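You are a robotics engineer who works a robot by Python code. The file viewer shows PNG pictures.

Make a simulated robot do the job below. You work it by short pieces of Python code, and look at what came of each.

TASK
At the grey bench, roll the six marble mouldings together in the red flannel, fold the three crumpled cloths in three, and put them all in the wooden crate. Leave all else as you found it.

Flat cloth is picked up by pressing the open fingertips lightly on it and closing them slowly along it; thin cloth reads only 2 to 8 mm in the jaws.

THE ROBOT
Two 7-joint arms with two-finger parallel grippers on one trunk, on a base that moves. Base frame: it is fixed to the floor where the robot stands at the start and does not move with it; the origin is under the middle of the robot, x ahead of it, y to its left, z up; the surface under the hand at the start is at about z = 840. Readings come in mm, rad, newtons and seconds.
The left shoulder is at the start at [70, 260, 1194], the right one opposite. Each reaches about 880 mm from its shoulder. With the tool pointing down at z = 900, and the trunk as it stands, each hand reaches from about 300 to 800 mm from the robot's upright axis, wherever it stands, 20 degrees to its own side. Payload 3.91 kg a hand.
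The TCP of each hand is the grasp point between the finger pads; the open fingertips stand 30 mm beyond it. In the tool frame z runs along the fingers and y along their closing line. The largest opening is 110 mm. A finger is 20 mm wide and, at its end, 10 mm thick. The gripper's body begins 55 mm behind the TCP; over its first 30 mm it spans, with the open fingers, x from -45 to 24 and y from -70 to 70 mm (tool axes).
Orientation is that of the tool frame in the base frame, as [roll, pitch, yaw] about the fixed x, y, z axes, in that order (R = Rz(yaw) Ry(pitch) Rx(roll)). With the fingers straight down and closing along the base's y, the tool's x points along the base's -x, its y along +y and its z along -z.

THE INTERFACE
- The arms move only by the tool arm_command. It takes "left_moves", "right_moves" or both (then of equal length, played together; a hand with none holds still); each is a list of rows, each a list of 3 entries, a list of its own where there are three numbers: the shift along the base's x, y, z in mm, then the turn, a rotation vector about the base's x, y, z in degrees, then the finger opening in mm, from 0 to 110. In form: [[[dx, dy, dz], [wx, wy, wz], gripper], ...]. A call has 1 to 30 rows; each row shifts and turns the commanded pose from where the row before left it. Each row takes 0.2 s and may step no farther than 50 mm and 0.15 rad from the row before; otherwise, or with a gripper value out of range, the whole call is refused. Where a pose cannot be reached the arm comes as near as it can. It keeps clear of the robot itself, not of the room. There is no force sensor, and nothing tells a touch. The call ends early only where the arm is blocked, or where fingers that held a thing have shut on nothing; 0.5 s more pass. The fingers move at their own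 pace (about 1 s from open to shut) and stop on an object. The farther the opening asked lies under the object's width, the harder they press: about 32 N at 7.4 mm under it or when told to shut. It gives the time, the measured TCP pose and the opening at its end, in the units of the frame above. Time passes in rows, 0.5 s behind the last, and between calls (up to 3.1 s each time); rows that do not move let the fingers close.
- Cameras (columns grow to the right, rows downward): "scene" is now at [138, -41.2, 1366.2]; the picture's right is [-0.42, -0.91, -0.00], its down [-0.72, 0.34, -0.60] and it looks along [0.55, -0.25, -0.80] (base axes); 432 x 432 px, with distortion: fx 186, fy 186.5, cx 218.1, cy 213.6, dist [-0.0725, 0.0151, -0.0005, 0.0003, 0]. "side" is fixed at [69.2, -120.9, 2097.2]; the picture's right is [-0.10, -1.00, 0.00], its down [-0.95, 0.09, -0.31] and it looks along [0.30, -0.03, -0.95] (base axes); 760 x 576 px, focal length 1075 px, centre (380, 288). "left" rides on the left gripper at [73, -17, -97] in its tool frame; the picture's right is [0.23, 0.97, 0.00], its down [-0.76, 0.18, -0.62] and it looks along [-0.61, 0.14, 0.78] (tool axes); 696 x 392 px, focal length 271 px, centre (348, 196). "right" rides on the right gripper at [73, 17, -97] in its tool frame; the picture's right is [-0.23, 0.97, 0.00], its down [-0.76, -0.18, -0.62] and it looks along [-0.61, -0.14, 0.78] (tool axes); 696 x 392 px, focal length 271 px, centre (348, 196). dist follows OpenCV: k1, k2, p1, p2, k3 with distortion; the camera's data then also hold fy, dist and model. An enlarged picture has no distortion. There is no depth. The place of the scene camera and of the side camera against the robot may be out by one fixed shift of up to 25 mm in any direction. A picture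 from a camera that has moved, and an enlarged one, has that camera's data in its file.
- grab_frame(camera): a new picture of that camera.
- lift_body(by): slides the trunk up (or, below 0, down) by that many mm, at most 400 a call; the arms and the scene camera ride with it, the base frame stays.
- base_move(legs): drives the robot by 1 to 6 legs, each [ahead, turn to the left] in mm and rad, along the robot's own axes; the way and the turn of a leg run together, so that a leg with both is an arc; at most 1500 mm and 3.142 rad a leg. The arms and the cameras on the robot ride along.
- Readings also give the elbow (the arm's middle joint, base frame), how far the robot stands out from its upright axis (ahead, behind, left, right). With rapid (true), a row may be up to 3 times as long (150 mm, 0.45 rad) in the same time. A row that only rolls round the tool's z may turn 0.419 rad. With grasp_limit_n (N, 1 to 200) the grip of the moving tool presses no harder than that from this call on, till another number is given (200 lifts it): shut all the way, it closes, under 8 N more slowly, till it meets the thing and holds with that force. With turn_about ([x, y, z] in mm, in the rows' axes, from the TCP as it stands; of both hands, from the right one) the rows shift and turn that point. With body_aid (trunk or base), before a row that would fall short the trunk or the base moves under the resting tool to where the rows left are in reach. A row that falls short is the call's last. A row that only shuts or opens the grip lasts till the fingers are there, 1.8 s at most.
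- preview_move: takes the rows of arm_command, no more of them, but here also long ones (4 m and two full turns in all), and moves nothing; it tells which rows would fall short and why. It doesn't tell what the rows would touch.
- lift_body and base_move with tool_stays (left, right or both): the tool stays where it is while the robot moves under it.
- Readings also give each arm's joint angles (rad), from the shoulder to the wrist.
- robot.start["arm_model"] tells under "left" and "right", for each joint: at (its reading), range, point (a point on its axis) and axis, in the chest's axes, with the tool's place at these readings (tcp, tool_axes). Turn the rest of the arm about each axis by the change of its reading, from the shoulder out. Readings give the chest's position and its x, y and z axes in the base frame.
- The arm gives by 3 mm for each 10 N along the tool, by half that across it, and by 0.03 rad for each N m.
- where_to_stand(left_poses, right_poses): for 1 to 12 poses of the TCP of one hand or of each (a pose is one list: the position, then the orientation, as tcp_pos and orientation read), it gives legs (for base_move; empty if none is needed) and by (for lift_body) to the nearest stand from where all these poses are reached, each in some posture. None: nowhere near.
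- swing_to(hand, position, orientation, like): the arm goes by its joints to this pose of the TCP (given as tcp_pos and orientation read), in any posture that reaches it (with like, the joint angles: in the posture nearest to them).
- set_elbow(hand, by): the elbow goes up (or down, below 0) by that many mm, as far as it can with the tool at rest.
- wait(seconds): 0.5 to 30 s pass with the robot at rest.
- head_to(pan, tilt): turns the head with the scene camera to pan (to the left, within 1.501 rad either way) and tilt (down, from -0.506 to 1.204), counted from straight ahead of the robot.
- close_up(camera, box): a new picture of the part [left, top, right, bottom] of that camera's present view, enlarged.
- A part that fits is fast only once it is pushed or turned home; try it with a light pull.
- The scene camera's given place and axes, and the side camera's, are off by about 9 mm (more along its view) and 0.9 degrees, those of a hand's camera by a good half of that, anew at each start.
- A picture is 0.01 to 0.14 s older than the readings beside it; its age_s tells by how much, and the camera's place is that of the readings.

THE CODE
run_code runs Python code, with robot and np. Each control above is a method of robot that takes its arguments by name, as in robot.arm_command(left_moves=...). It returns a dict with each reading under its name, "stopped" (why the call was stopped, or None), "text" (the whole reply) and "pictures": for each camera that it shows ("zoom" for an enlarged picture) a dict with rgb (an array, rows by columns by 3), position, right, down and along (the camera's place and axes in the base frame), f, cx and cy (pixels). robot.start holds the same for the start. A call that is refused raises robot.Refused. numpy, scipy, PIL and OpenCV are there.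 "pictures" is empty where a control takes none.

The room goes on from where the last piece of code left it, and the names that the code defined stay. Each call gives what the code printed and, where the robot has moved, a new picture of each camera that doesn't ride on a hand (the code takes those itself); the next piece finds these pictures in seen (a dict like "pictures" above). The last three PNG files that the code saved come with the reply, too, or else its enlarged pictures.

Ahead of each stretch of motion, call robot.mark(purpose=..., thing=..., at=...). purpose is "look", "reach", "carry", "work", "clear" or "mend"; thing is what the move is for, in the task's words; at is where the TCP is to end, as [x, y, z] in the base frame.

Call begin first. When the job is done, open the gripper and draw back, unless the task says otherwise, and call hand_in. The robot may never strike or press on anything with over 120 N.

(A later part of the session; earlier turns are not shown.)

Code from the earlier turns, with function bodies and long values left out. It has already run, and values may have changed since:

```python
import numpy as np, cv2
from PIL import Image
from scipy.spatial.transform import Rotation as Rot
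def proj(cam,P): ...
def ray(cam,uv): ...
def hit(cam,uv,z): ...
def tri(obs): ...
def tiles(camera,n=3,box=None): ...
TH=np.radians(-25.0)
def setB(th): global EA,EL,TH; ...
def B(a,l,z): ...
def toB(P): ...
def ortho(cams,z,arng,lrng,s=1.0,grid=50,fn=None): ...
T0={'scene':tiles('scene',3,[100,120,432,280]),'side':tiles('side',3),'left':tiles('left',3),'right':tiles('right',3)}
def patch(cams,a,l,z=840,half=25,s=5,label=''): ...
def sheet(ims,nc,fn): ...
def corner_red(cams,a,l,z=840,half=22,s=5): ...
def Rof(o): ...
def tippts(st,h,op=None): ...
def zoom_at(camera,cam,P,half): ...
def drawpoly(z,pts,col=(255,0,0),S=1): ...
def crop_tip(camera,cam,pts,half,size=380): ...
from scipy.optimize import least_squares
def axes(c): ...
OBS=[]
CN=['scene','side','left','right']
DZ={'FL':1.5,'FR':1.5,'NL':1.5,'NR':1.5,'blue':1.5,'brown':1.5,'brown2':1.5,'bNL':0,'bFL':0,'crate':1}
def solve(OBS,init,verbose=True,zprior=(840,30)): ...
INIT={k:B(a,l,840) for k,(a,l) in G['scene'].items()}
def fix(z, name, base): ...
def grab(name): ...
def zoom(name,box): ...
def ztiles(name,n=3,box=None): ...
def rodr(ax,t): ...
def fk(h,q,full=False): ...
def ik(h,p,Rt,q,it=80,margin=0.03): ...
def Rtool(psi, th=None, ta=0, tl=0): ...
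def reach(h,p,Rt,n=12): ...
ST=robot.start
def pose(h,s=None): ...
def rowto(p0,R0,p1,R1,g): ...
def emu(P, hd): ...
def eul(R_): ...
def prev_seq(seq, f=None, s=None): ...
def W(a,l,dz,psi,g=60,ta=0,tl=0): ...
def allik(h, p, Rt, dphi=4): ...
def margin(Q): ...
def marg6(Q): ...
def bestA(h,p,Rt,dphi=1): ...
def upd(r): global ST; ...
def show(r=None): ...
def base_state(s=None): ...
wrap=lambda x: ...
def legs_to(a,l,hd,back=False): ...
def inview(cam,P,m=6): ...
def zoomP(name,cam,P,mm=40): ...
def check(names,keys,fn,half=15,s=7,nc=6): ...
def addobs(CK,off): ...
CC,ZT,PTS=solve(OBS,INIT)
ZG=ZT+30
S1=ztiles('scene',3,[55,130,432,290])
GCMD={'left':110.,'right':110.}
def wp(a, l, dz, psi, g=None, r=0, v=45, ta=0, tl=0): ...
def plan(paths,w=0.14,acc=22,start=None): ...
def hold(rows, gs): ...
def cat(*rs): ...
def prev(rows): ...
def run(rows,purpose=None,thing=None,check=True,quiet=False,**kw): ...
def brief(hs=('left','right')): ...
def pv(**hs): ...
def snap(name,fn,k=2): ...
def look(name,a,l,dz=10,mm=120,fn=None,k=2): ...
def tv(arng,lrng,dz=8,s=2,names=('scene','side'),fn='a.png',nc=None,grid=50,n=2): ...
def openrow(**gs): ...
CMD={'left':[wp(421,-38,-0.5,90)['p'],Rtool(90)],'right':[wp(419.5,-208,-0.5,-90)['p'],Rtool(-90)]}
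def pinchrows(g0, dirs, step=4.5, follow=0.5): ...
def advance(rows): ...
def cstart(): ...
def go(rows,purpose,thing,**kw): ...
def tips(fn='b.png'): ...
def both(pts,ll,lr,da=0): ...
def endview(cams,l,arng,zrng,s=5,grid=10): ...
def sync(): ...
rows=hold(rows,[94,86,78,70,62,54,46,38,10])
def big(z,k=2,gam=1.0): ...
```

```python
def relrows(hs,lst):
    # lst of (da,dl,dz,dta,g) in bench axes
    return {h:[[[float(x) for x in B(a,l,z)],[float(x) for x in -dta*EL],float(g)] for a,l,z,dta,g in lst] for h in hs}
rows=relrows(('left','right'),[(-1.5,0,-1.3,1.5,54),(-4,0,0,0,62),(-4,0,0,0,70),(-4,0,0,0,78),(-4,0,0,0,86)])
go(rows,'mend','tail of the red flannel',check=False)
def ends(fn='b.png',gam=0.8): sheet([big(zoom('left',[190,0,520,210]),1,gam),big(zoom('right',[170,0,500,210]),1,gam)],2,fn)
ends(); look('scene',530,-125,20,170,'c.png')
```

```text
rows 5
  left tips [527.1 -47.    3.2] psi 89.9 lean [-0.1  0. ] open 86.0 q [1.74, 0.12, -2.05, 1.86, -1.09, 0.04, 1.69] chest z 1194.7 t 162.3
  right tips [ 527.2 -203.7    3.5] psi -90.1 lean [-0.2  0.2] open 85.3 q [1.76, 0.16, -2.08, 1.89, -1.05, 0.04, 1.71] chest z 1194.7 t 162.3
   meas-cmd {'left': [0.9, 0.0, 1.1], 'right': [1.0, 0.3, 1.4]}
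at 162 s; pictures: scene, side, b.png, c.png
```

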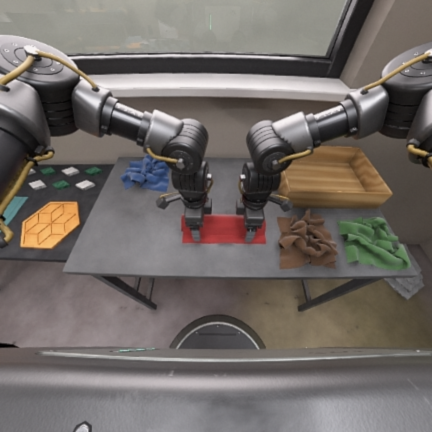

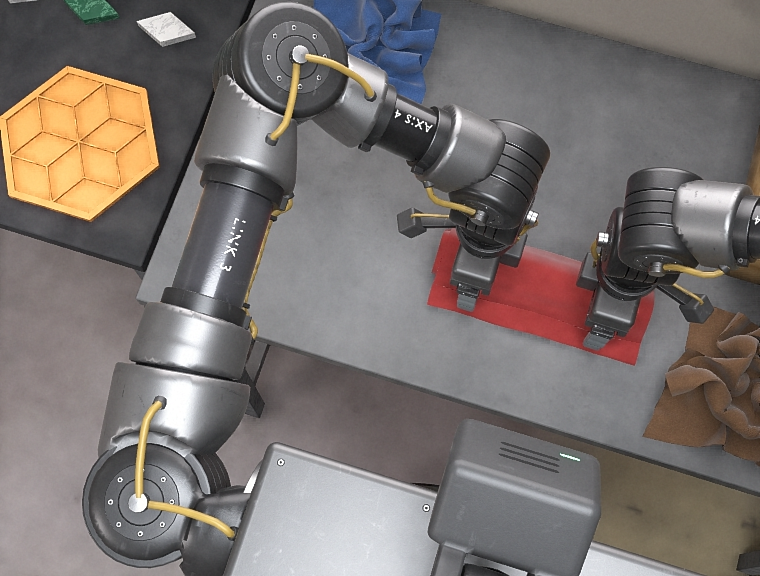

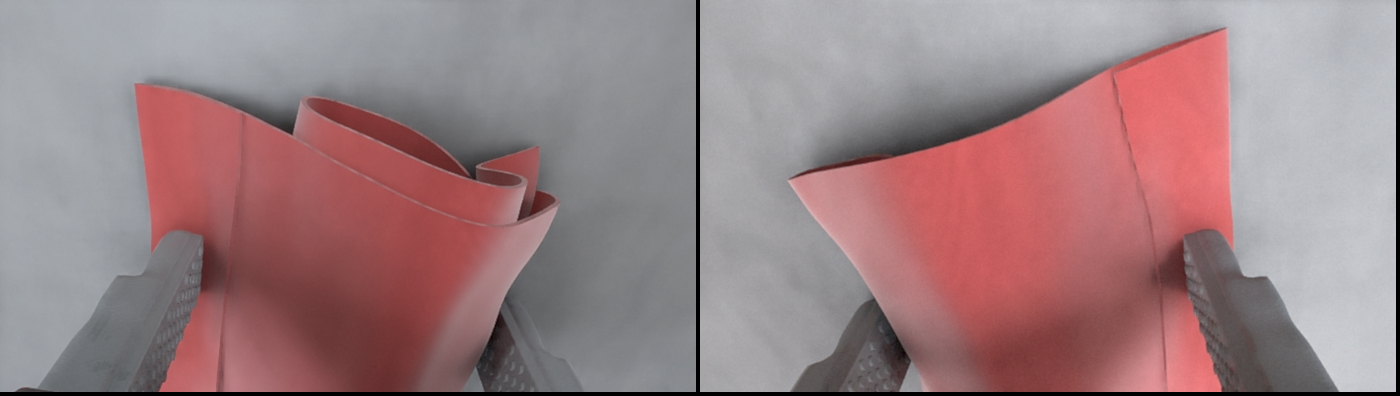

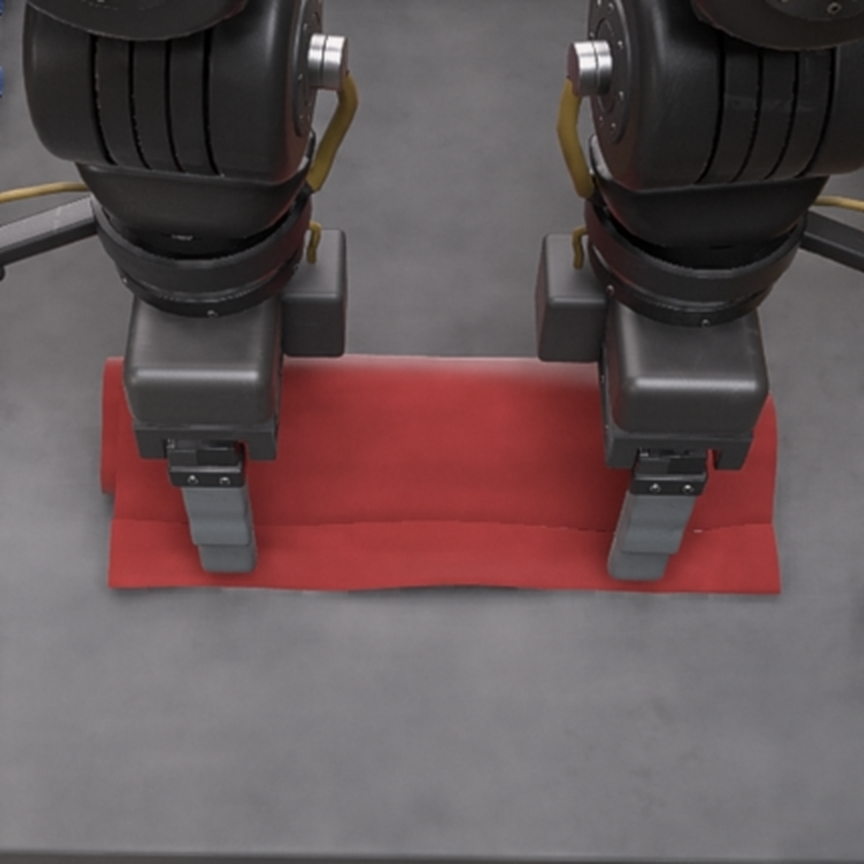

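```python
rows=plan(both([(528,27,dict(g=86,v=14,r=6)),(539,27,dict(g=64,v=8,r=6)),(540,2.2,dict(g=62,v=10,ta=-1.3))],-47,-204),start=cstart())
rows=cat(rows,relrows(('left','right'),[(2,0,0,0,55),(1,0,0,0,48),(0,0,0,0,10)]))
go(rows,'mend','flannel roll',grasp_limit_n=45)
ends('a.png'); E0=[zoom('left',[190,0,520,210]),zoom('right',[170,0,500,210])]
go(relrows(('left','right'),[(0,0,3,0,10),(0,0,4,0,10),(0,0,3,0,10)]),'carry','flannel roll',check=False)
ends('b.png'); look('scene',530,-125,20,170,'c.png')
```

```text
rows 9
  left tips [541.9 -48.8   9.5] psi 89.8 lean [-1.9 -0.5] open 49.0 q [1.75, 0.12, -2.05, 1.77, -1.08, 0.13, 1.62] chest z 1193.7 t 165.2
  right tips [ 541.6 -203.7    8.4] psi -90.2 lean [-1.4  0.2] open 47.9 q [1.76, 0.16, -2.07, 1.82, -1.07, 0.1, 1.64] chest z 1193.7 t 165.2
   meas-cmd {'left': [-0.8, -1.5, 7.3], 'right': [-1.3, 0.2, 6.2]}
rows 3
  left tips [541.9 -47.9  17.6] psi 89.9 lean [-1.5 -0.2] open 37.1 q [1.77, 0.12, -2.04, 1.78, -1.09, 0.13, 1.63] chest z 1193.8 t 166.9
  right tips [ 541.7 -203.4   18.7] psi -90.2 lean [-1.7  0.1] open 36.4 q [1.78, 0.16, -2.06, 1.82, -1.08, 0.12, 1.64] chest z 1193.8 t 166.9
   meas-cmd {'left': [-0.9, -0.8, 5.4], 'right': [-1.1, 0.5, 6.5]}
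at 167 s; pictures: scene, side, a.png, b.png, c.png
```

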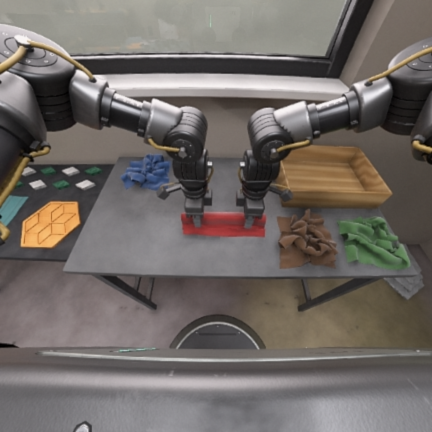

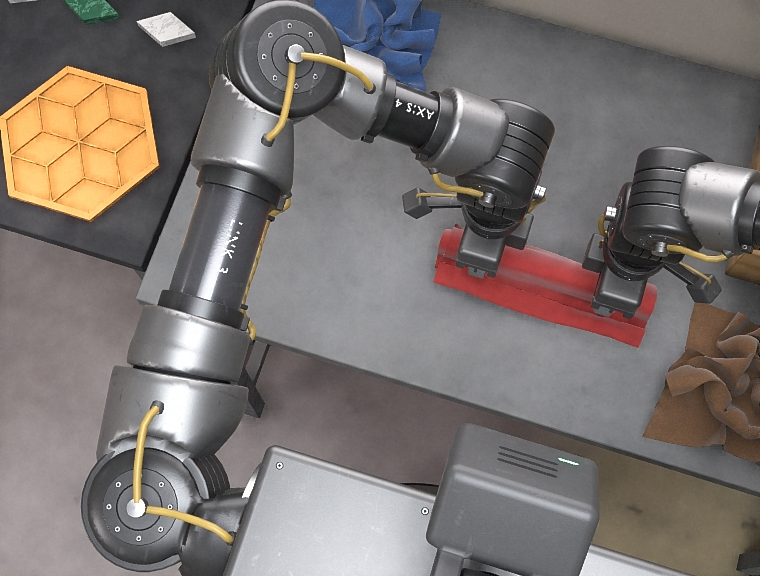

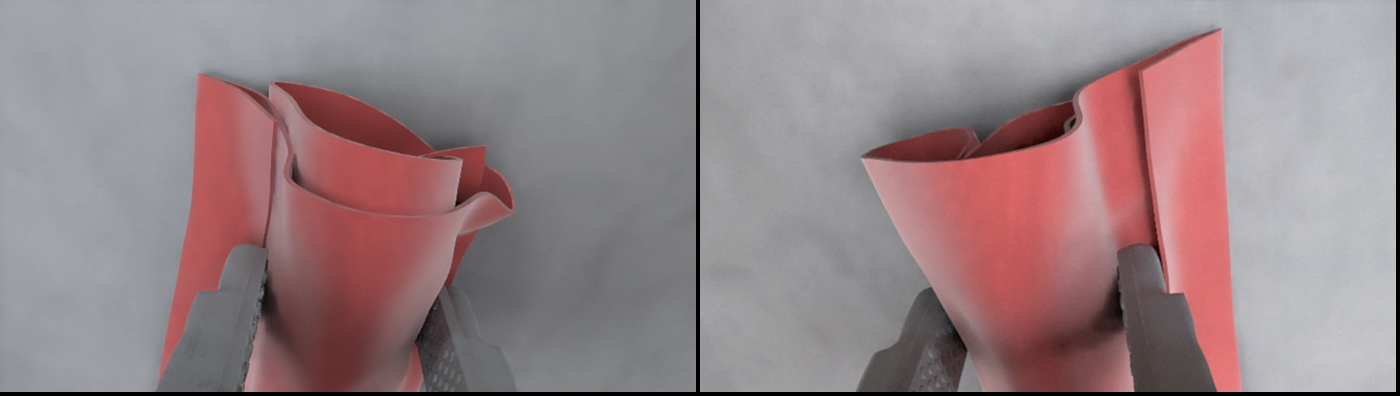

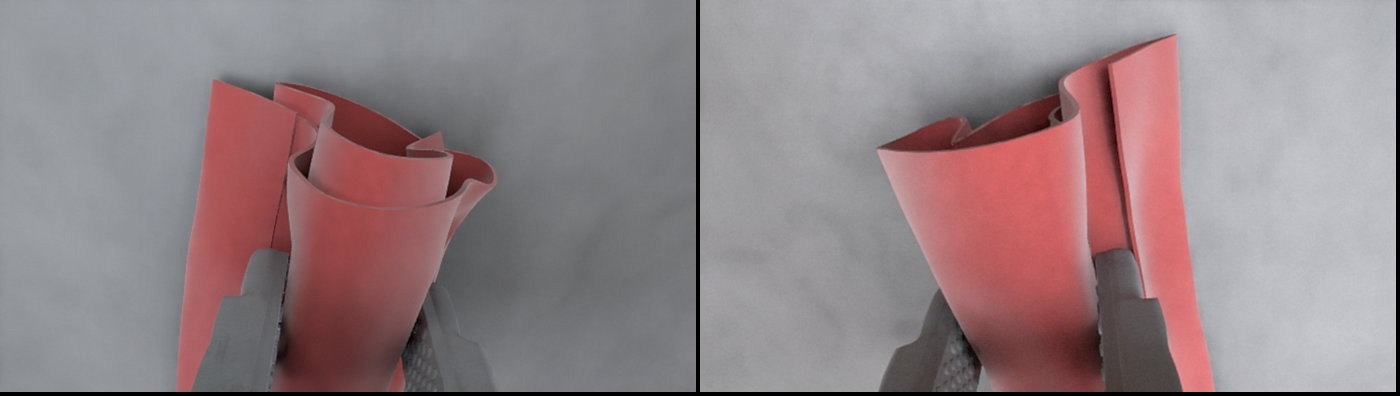

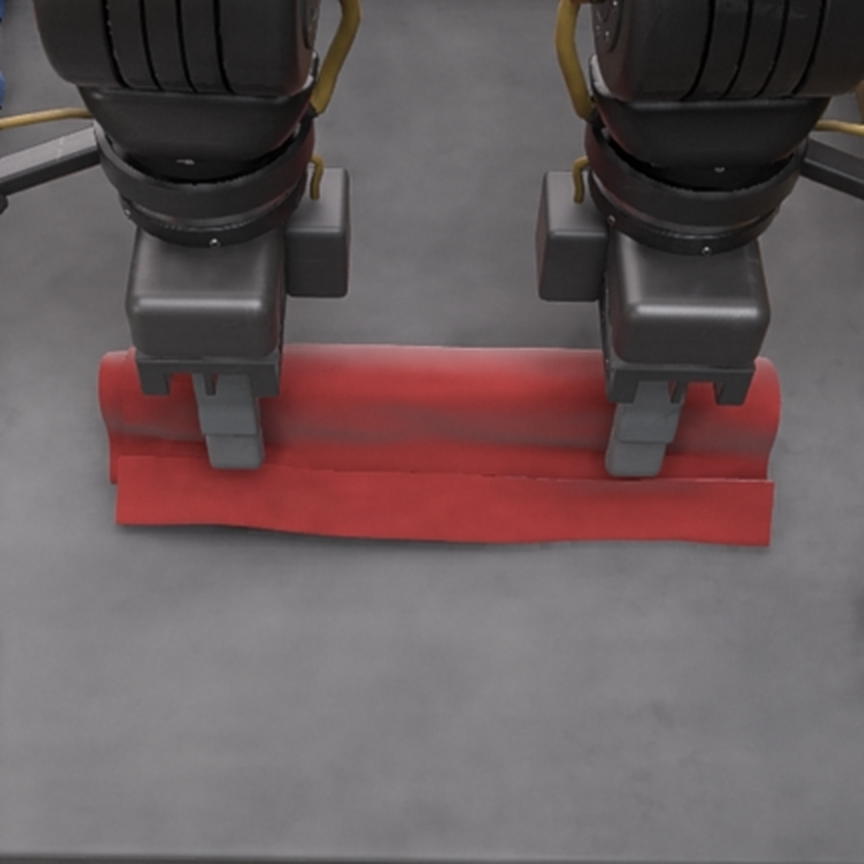

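```python
go(relrows(('left','right'),[(0,0,4,0,0),(0,0,7,0,0),(0,0,8,0,0),(0,0,7,0,0),(0,0,4,0,0)]),'carry','flannel roll',check=False)
ends('b.png'); look('scene',530,-125,30,170,'c.png')
```

```text
rows 5
  left tips [543.  -46.6  42.1] psi 89.9 lean [-1.4  0.1] open 19.0 q [1.83, 0.13, -2.03, 1.82, -1.1, 0.17, 1.65] chest z 1193.6 t 168.6
  right tips [ 543.3 -204.1   42.7] psi -90.1 lean [-1.4 -0.1] open 19.0 q [1.84, 0.17, -2.05, 1.85, -1.09, 0.16, 1.66] chest z 1193.6 t 168.6
   meas-cmd {'left': [0.1, 0.3, -0.1], 'right': [0.3, -0.1, 0.5]}
at 169 s; pictures: scene, side, b.png, c.png
```

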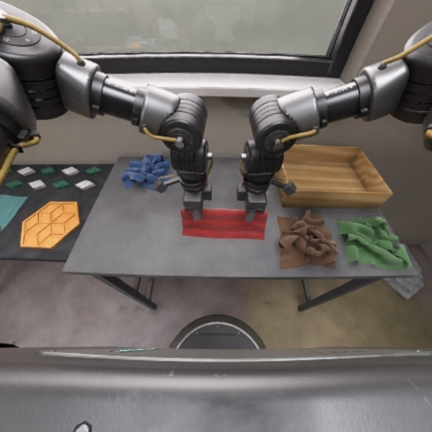

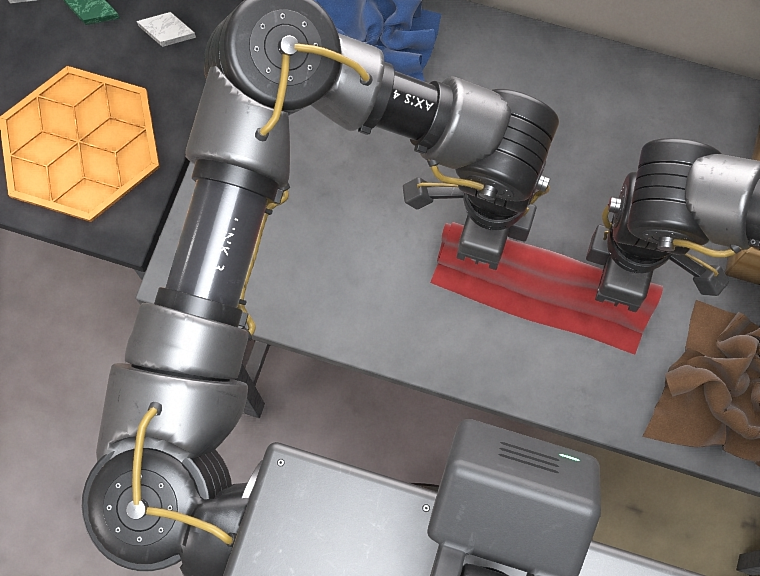

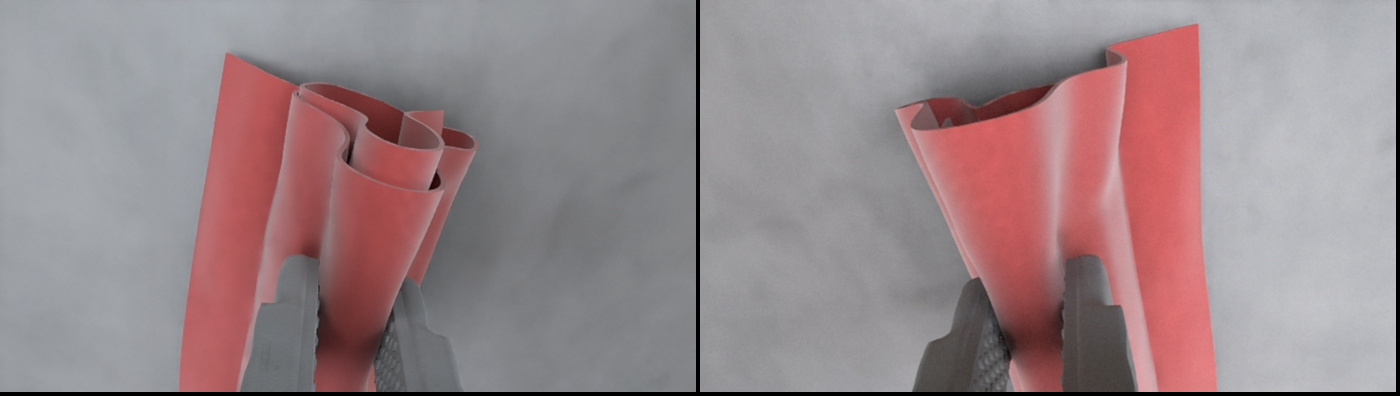

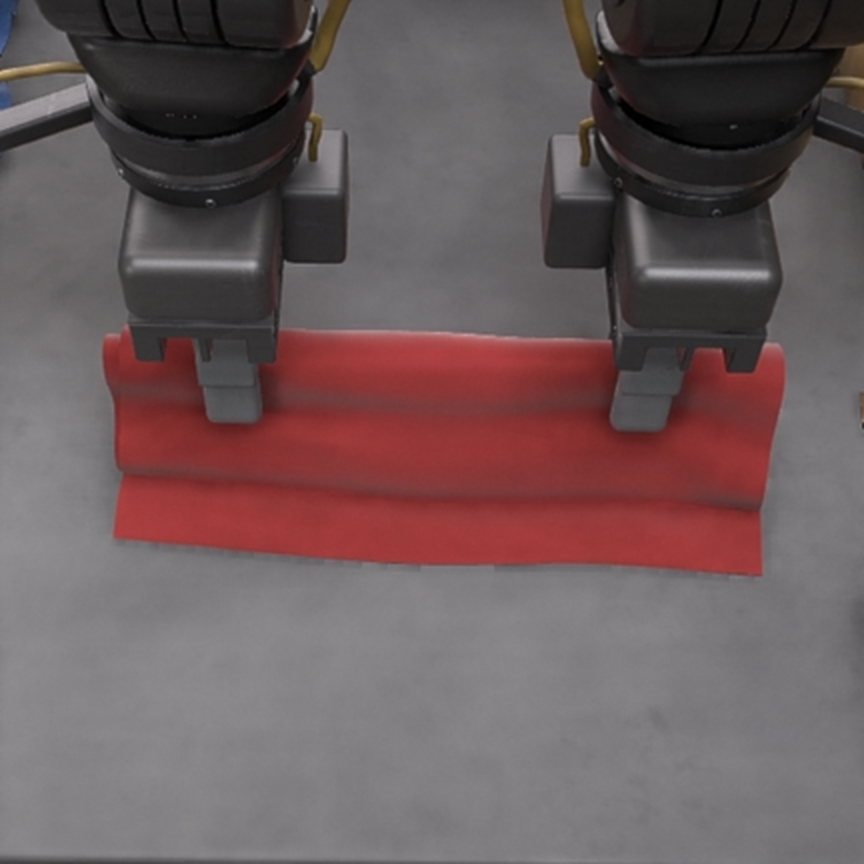

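```python
go(relrows(('left','right'),[(0,0,4,0,0),(0,0,6,0,0),(0,0,6,0,0),(0,0,6,0,0),(0,0,3,0,0)]),'carry','flannel roll',check=False)
ends('b.png'); look('scene',530,-125,40,170,'c.png')
```

```text
rows 5
  left tips [543.4 -46.9  65.7] psi 89.9 lean [-1.5  0.1] open 19.0 q [1.87, 0.14, -2.0, 1.83, -1.13, 0.21, 1.66] chest z 1193.7 t 170.5
  right tips [ 543.5 -204.4   66.4] psi -90.1 lean [-1.4 -0.2] open 19.0 q [1.88, 0.18, -2.02, 1.87, -1.11, 0.21, 1.68] chest z 1193.7 t 170.5
   meas-cmd {'left': [0.5, 0.0, -1.5], 'right': [0.5, -0.3, -0.8]}
at 171 s; pictures: scene, side, b.png, c.png
```

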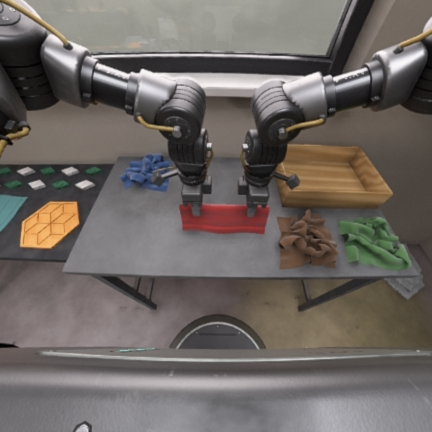

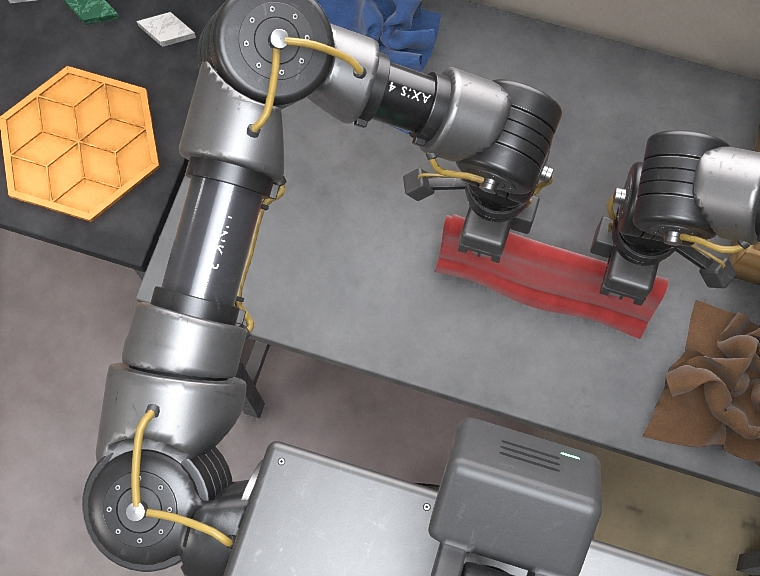

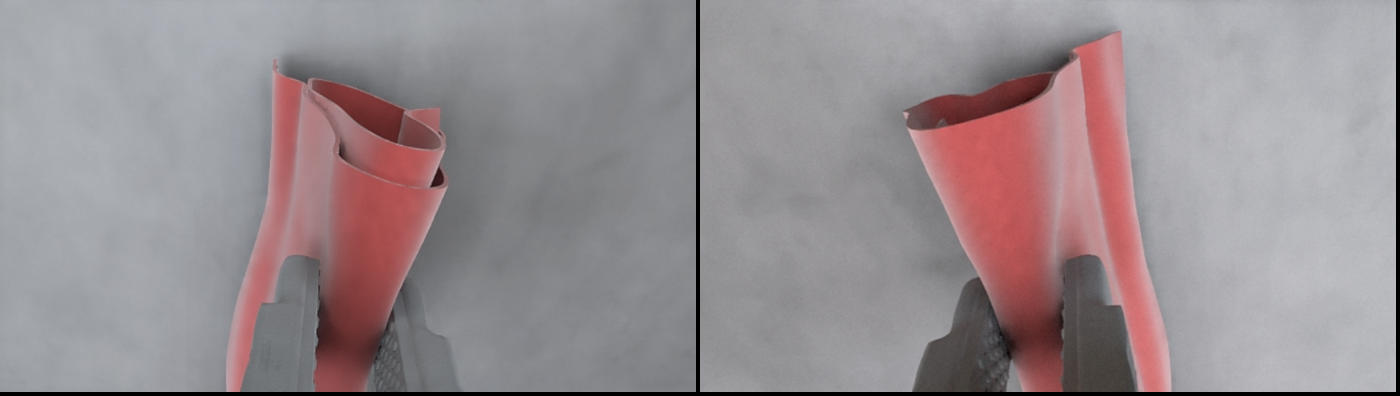

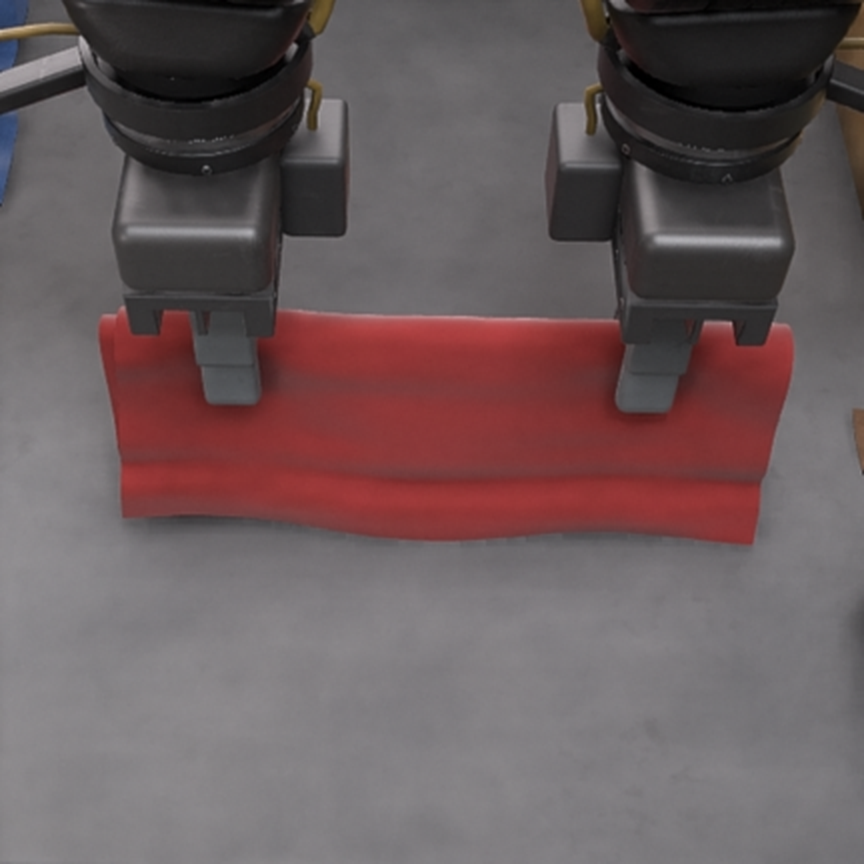

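```python
go(both([(548,92,dict(v=12,r=20)),(645,104,dict(v=22))],-47,-204),'carry','flannel roll')
assert min(ST['left_opening'],ST['right_opening'])>3
def rebase(fn):
    # run a base or trunk move and carry the commanded poses along with the chest
    c0=np.array(ST['chest position']); A0=np.array(ST['chest axes']).T; th0=base_state()[1]
    m0={h:pose(h) for h in CMD}
    r=upd(fn()); th1=base_state()[1]; Rz=rodr([0,0,1],th1-th0)
    for h in CMD:
        p1,R1=pose(h); CMD[h]=[p1+Rz@(CMD[h][0]-m0[h][0]),Rz@CMD[h][1]]
    c,th=base_state(); print('base at',np.round(toB(c),1),'heading %.1f'%np.degrees(th-TH),'stopped',r['stopped']); brief()
    return r
robot.mark(purpose='carry',thing='flannel roll',at=B(510,256,ZG+104).tolist())
rebase(lambda:robot.base_move(legs=[[0.,float(np.radians(32.5))]]))
ends('b.png'); look('scene',552,190,60,190,'c.png')
```

```text
rows 7
  left tips [645.7 -47.2 102.6] psi 89.9 lean [-0.2  0.2] open 19.0 q [1.92, 0.05, -2.09, 1.4, -1.14, 0.43, 1.34] chest z 1192.6 t 172.5
  right tips [ 645.7 -204.5  103.3] psi -90.0 lean [ 0.1 -0.2] open 19.0 q [1.93, 0.1, -2.1, 1.45, -1.13, 0.41, 1.36] chest z 1192.6 t 172.5
   meas-cmd {'left': [0.8, -0.3, -1.4], 'right': [0.6, -0.4, -0.7]}
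base at [  70.5 -119.4 1192.6] heading 33.0 stopped None
  left tips [514.5 251.3 102.6] psi 122.3 lean [-0.2 -0.1] open 19.0 q [1.92, 0.05, -2.09, 1.4, -1.14, 0.43, 1.34] chest z 1192.6 t 180.1
  right tips [598.9 119.1 103.5] psi -57.7 lean [ 0.3 -0.1] open 19.0 q [1.93, 0.1, -2.1, 1.45, -1.12, 0.41, 1.37] chest z 1192.6 t 180.1
at 181 s; pictures: scene, side, b.png, c.png
```

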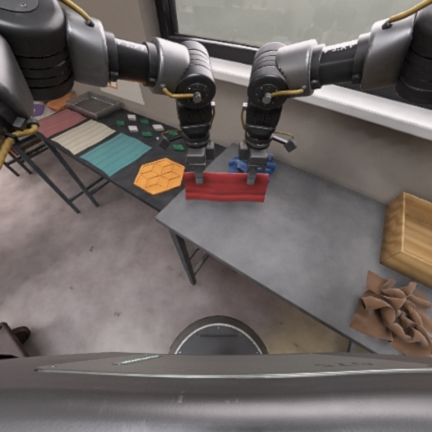

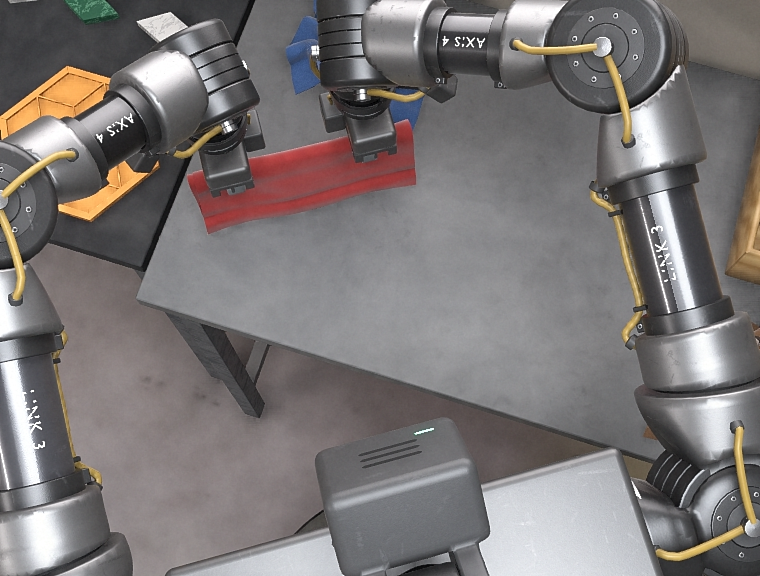

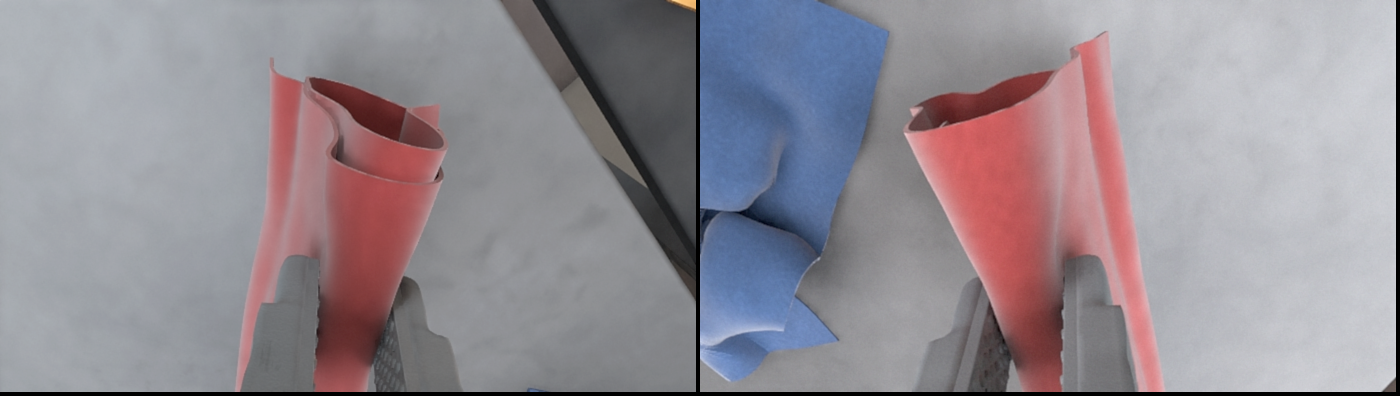

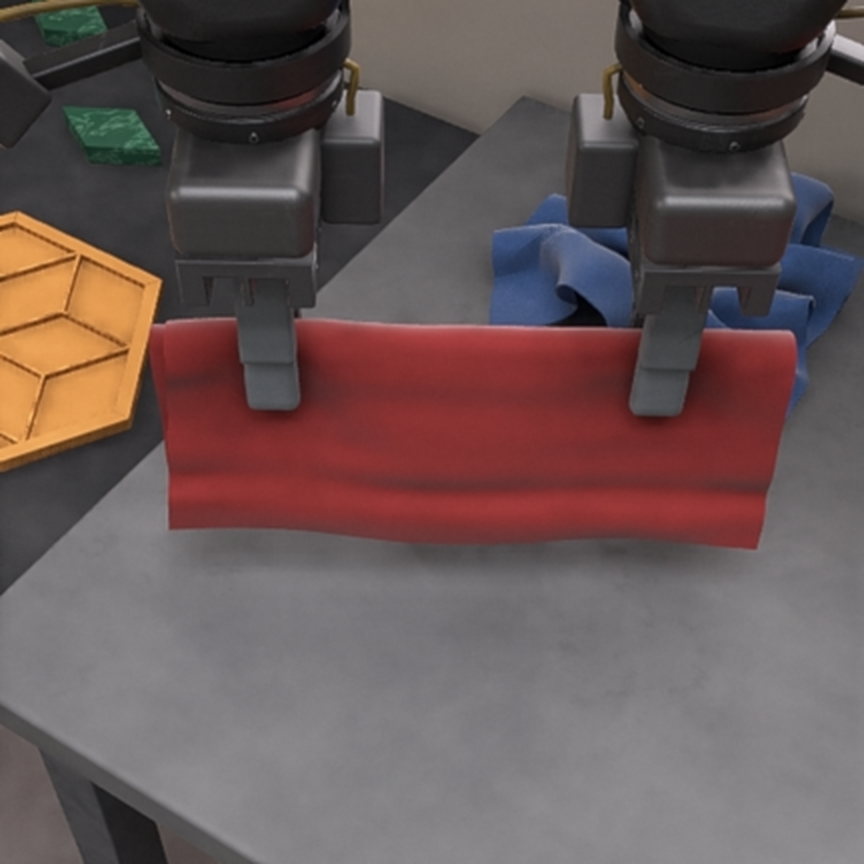

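```python
zl=zoom('left',[190,0,520,210]); zr=zoom('right',[170,0,500,210]); zs=look('scene',552,190,60,190); sdn=grab('side')
for nm,o in (('tail L',[(zl,(272,58)),(zs,(85,264)),(sdn,(208,233))]),('tail R',[(zr,(408,31)),(zs,(378,274.5)),(sdn,(416,185))])):
    p,res=tri(o); print(nm,np.round(toB(p)-[0,0,ZT],1),res)
    p,res=tri(o[:2]); print(nm,np.round(toB(p)-[0,0,ZT],1),res)
CK=check(['scene','side'],['bNL','brown','brown2','crate','bFL'],'a.png',nc=5)
```

```text
tail L [459.9 269.9  38.6] [1.2 2.2 3. ]
tail L [459.5 268.4  37.3] [0.5 0.5]
tail R [598.9  51.1  31.6] [1.6 4.2 2.6]
tail R [598.7  49.8  31.5] [2.9 2.9]
at 181 s; pictures: a.png
```

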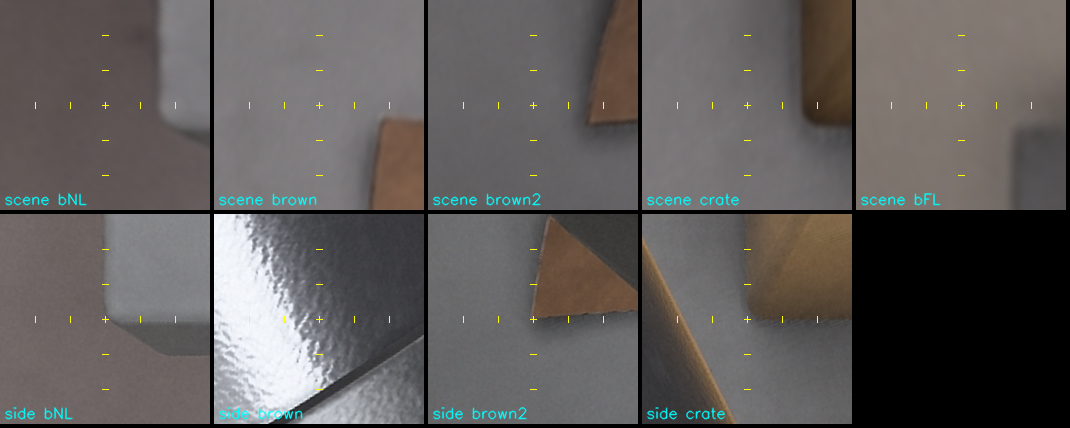

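```python
addobs(CK,{('scene','bNL'):(-2.7,-7.6),('scene','brown'):(-2.0,-8.8),('scene','brown2'):(-2.5,-8.0),('scene','crate'):(-2.8,-7.9),('scene','bFL'):(-3.0,-7.4)})
def solve(OBS,init,verbose=True,zprior=(839.3,0.6)):
    keys=sorted({o[5] for o in OBS if o[4]=='pt'})
    x0=np.concatenate([np.zeros(24),[839,9,30,0],np.zeros(3),np.array([init[k][:2] for k in keys]).ravel()])
    def unpack(x): return {c:x[6*i:6*i+6] for i,c in enumerate(CN)},x[24],x[25:28],x[28:31],dict(zip(keys,x[31:].reshape(-1,2)))
    def res(x,parts=False):
        cc,zt,(w,tz,dy),ws,pts=unpack(x); r=[]
        for c,p,M,d,kind,key in OBS:
            pos=p+M@cc[c][:3]+(ws if c in('scene','side') else 0); dd=M@Rot.from_rotvec(cc[c][3:]).apply(d)
            if kind=='pt': P=np.array([*pts[key],zt+DZ.get(key,0)]); s=0.6 if c in('left','right') else 0.7
            else:
                h,sg,i,R_,tp,op=key; P=tp+R_@np.array([w*(1-2*i),sg*(op/2+dy),tz]); s=0.3 if c in('left','right') else 1.2
            r.append(np.cross(P-pos,dd)/s)
        if parts: return r
        pr=[]
        for c in CN:
            hand=c in('left','right'); pr+=list(cc[c][:3]/(4 if hand else 7))+list(cc[c][3:]/(0.006 if hand else 0.012))
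        pr+=[(zt-zprior[0])/zprior[1],(w-9.5)/1,(tz-30)/0.7,dy/0.7]+list(ws/15)
        return np.concatenate([np.ravel(r),pr])
    s=least_squares(res,x0,loss='soft_l1',f_scale=2.0,x_scale='jac'); cc,zt,fg,ws,pts=unpack(s.x)
    for c in CN: print(c,np.round(cc[c][:3],1),np.round(np.degrees(cc[c][3:]),2))
    print('zt',zt,fg,'ws',ws,'worst',np.round(sorted(np.linalg.norm(e) for e in res(s.x,True))[-5:],1))
    return cc,zt,pts,ws
CC,zt_,PTS,WS=solve(OBS,INIT)
DZ={k:v+zt_-ZT for k,v in DZ.items()}
def fix(z,name,base):
    M=axes(base); c=CC[name]; Rw=M@Rot.from_rotvec(c[3:]).as_matrix()@M.T
    o=dict(z); Mz=Rw@axes(z); o['position']=z['position']+M@c[:3]+(WS if name in('scene','side') else 0)
    o['right'],o['down'],o['along']=Mz[:,0],Mz[:,1],Mz[:,2]; o['raw']=z; o['name']=name
    return o
def wq(c,hd,u,v,dz,psi,g=None,r=0,vel=45,ta=0,tl=0):
    # pose in a frame at bench place c, turned by hd degrees
    t=np.radians(hd); R_=Rtool(psi,TH+t,ta,tl); a=c[0]+u*np.cos(t)-v*np.sin(t); l=c[1]+u*np.sin(t)+v*np.cos(t)
    return dict(p=B(a,l,ZT+dz)-30*R_[:,2],R=R_,g=g,r=r,v=vel)
def tipB(h):
    t=toB(CMD[h][0]+30*CMD[h][1][:,2]); t[2]-=ZT; return t
def pair(c,hd,half,pts):
    return {'left':[wq(c,hd,p[0],half,p[1],90,**p[2]) for p in pts],'right':[wq(c,hd,p[0],-half,p[1],-90,**p[2]) for p in pts]}
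tl_,tr_=tipB('left'),tipB('right'); c=(tl_+tr_)[:2]/2; half=np.linalg.norm((tl_-tr_)[:2])/2; hd=np.degrees(np.arctan2(-(tl_-tr_)[0],(tl_-tr_)[1])); print(c,half,hd)
go(pair(c,hd,half,[(-6,72,dict(r=12,vel=16)),(-62,55,dict(r=8,vel=14)),(-66,35,dict(vel=8))]),'work','roll the flannel onto its tail')
RC,RH,RHALF=c+np.array([np.cos(np.radians(hd)),np.sin(np.radians(hd))])*-66,hd,half
ends('b.png'); look('scene',RC[0],RC[1],20,190,'c.png')
```

```text
scene [-2.8 -2.6  6.8] [ 0.1   0.43 -0.55]
side [-3.6 -2.   2.1] [-0.55 -0.42  0.22]
left [-2.1  3.1 -8.9] [ 0.32 -0.36  0.17]
right [10.6  0.1 -5.6] [-0.2   0.06 -0.19]
zt 839.1197826591081 [ 9.87421806 30.05622374  1.07689598] ws [-7.02371344 11.98366847 -6.14585786] worst [1.1 1.1 1.2 1.6 1.9]
[555.9003153 185.2053795] 78.2968311370857 32.52931581500158
rows 9
  left tips [459.6 213.9  42.1] psi 122.4 lean [0.3 0.3] open 19.0 q [1.82, 0.11, -2.05, 1.69, -1.09, 0.19, 1.55] chest z 1193.4 t 183.6
  right tips [544.4  82.1  42. ] psi -57.6 lean [0.7 0.3] open 19.0 q [1.83, 0.15, -2.07, 1.73, -1.08, 0.18, 1.57] chest z 1193.4 t 183.6
   meas-cmd {'left': [1.3, -2.0, 7.1], 'right': [1.6, -1.8, 7.0]}
at 184 s; pictures: scene, side, b.png, c.png
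```

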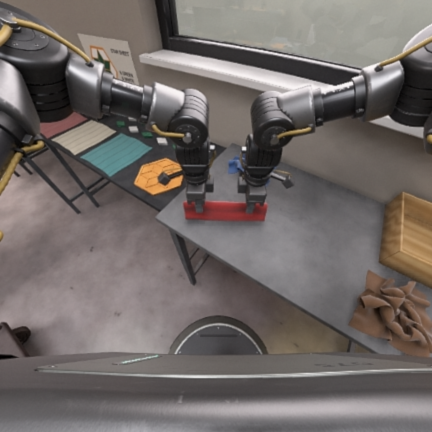

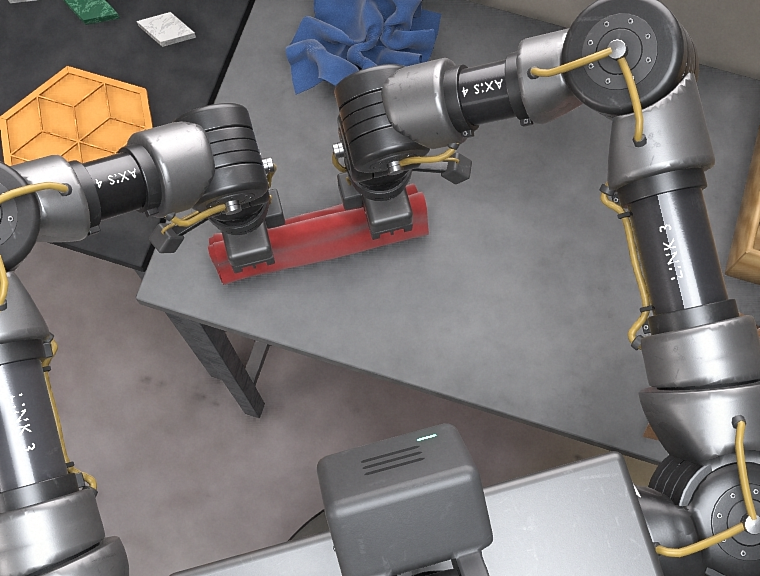

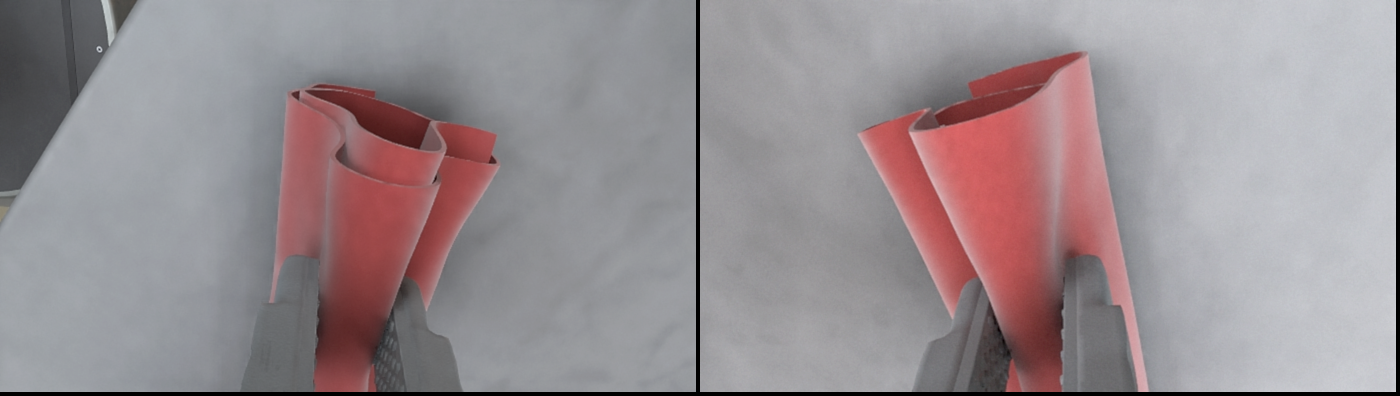

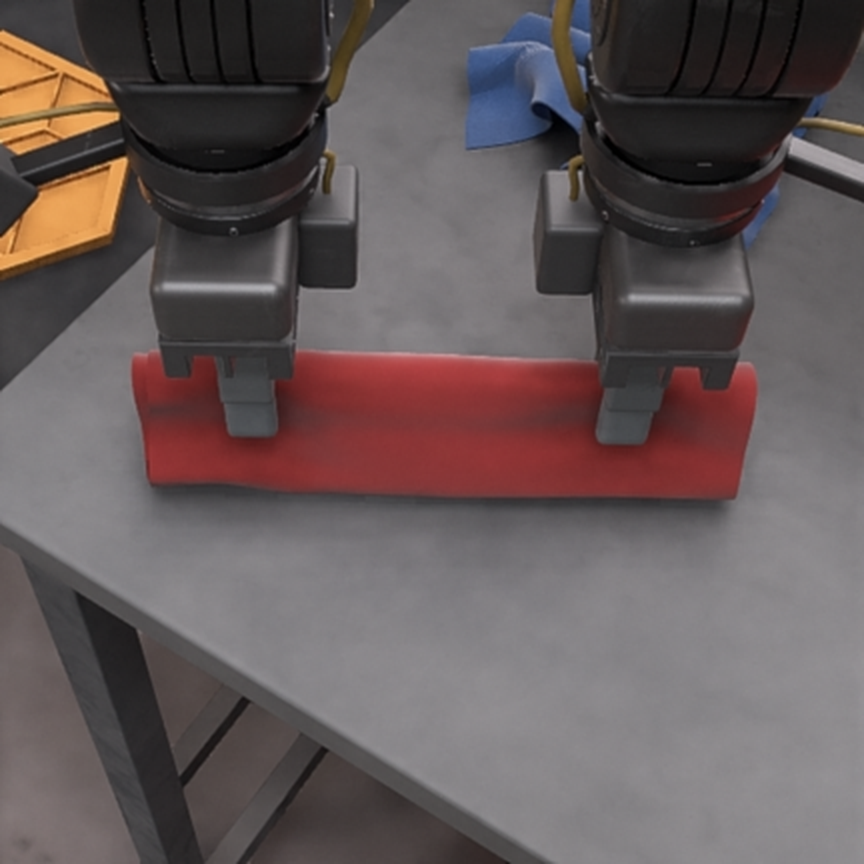

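```python
F0={c:[fix(z,c,z) for z in T0[c]] for c in T0}; S1=[fix(z['raw'],'scene',z['raw']) for z in S1]
def gam(im,g=0.7): return (255*(im/255.)**g).astype(np.uint8)
ar,lr=(650,920),(50,320)
sheet([gam(ortho(F0['side'],ZT+3,ar,lr,2.6,20)),gam(ortho(S1,ZT+3,ar,lr,2.6,20))],2,'a.png')
sheet([gam(ortho(F0['left'],ZT+3,ar,lr,2.6,20)),gam(ortho(F0['right'],ZT+3,ar,lr,2.6,20))],2,'b.png')
z=zoom('right',[0,0,330,260]); Image.fromarray(big(z,2,0.9)).save('c.png')
```

```text
at 184 s; pictures: a.png, b.png, c.png
```

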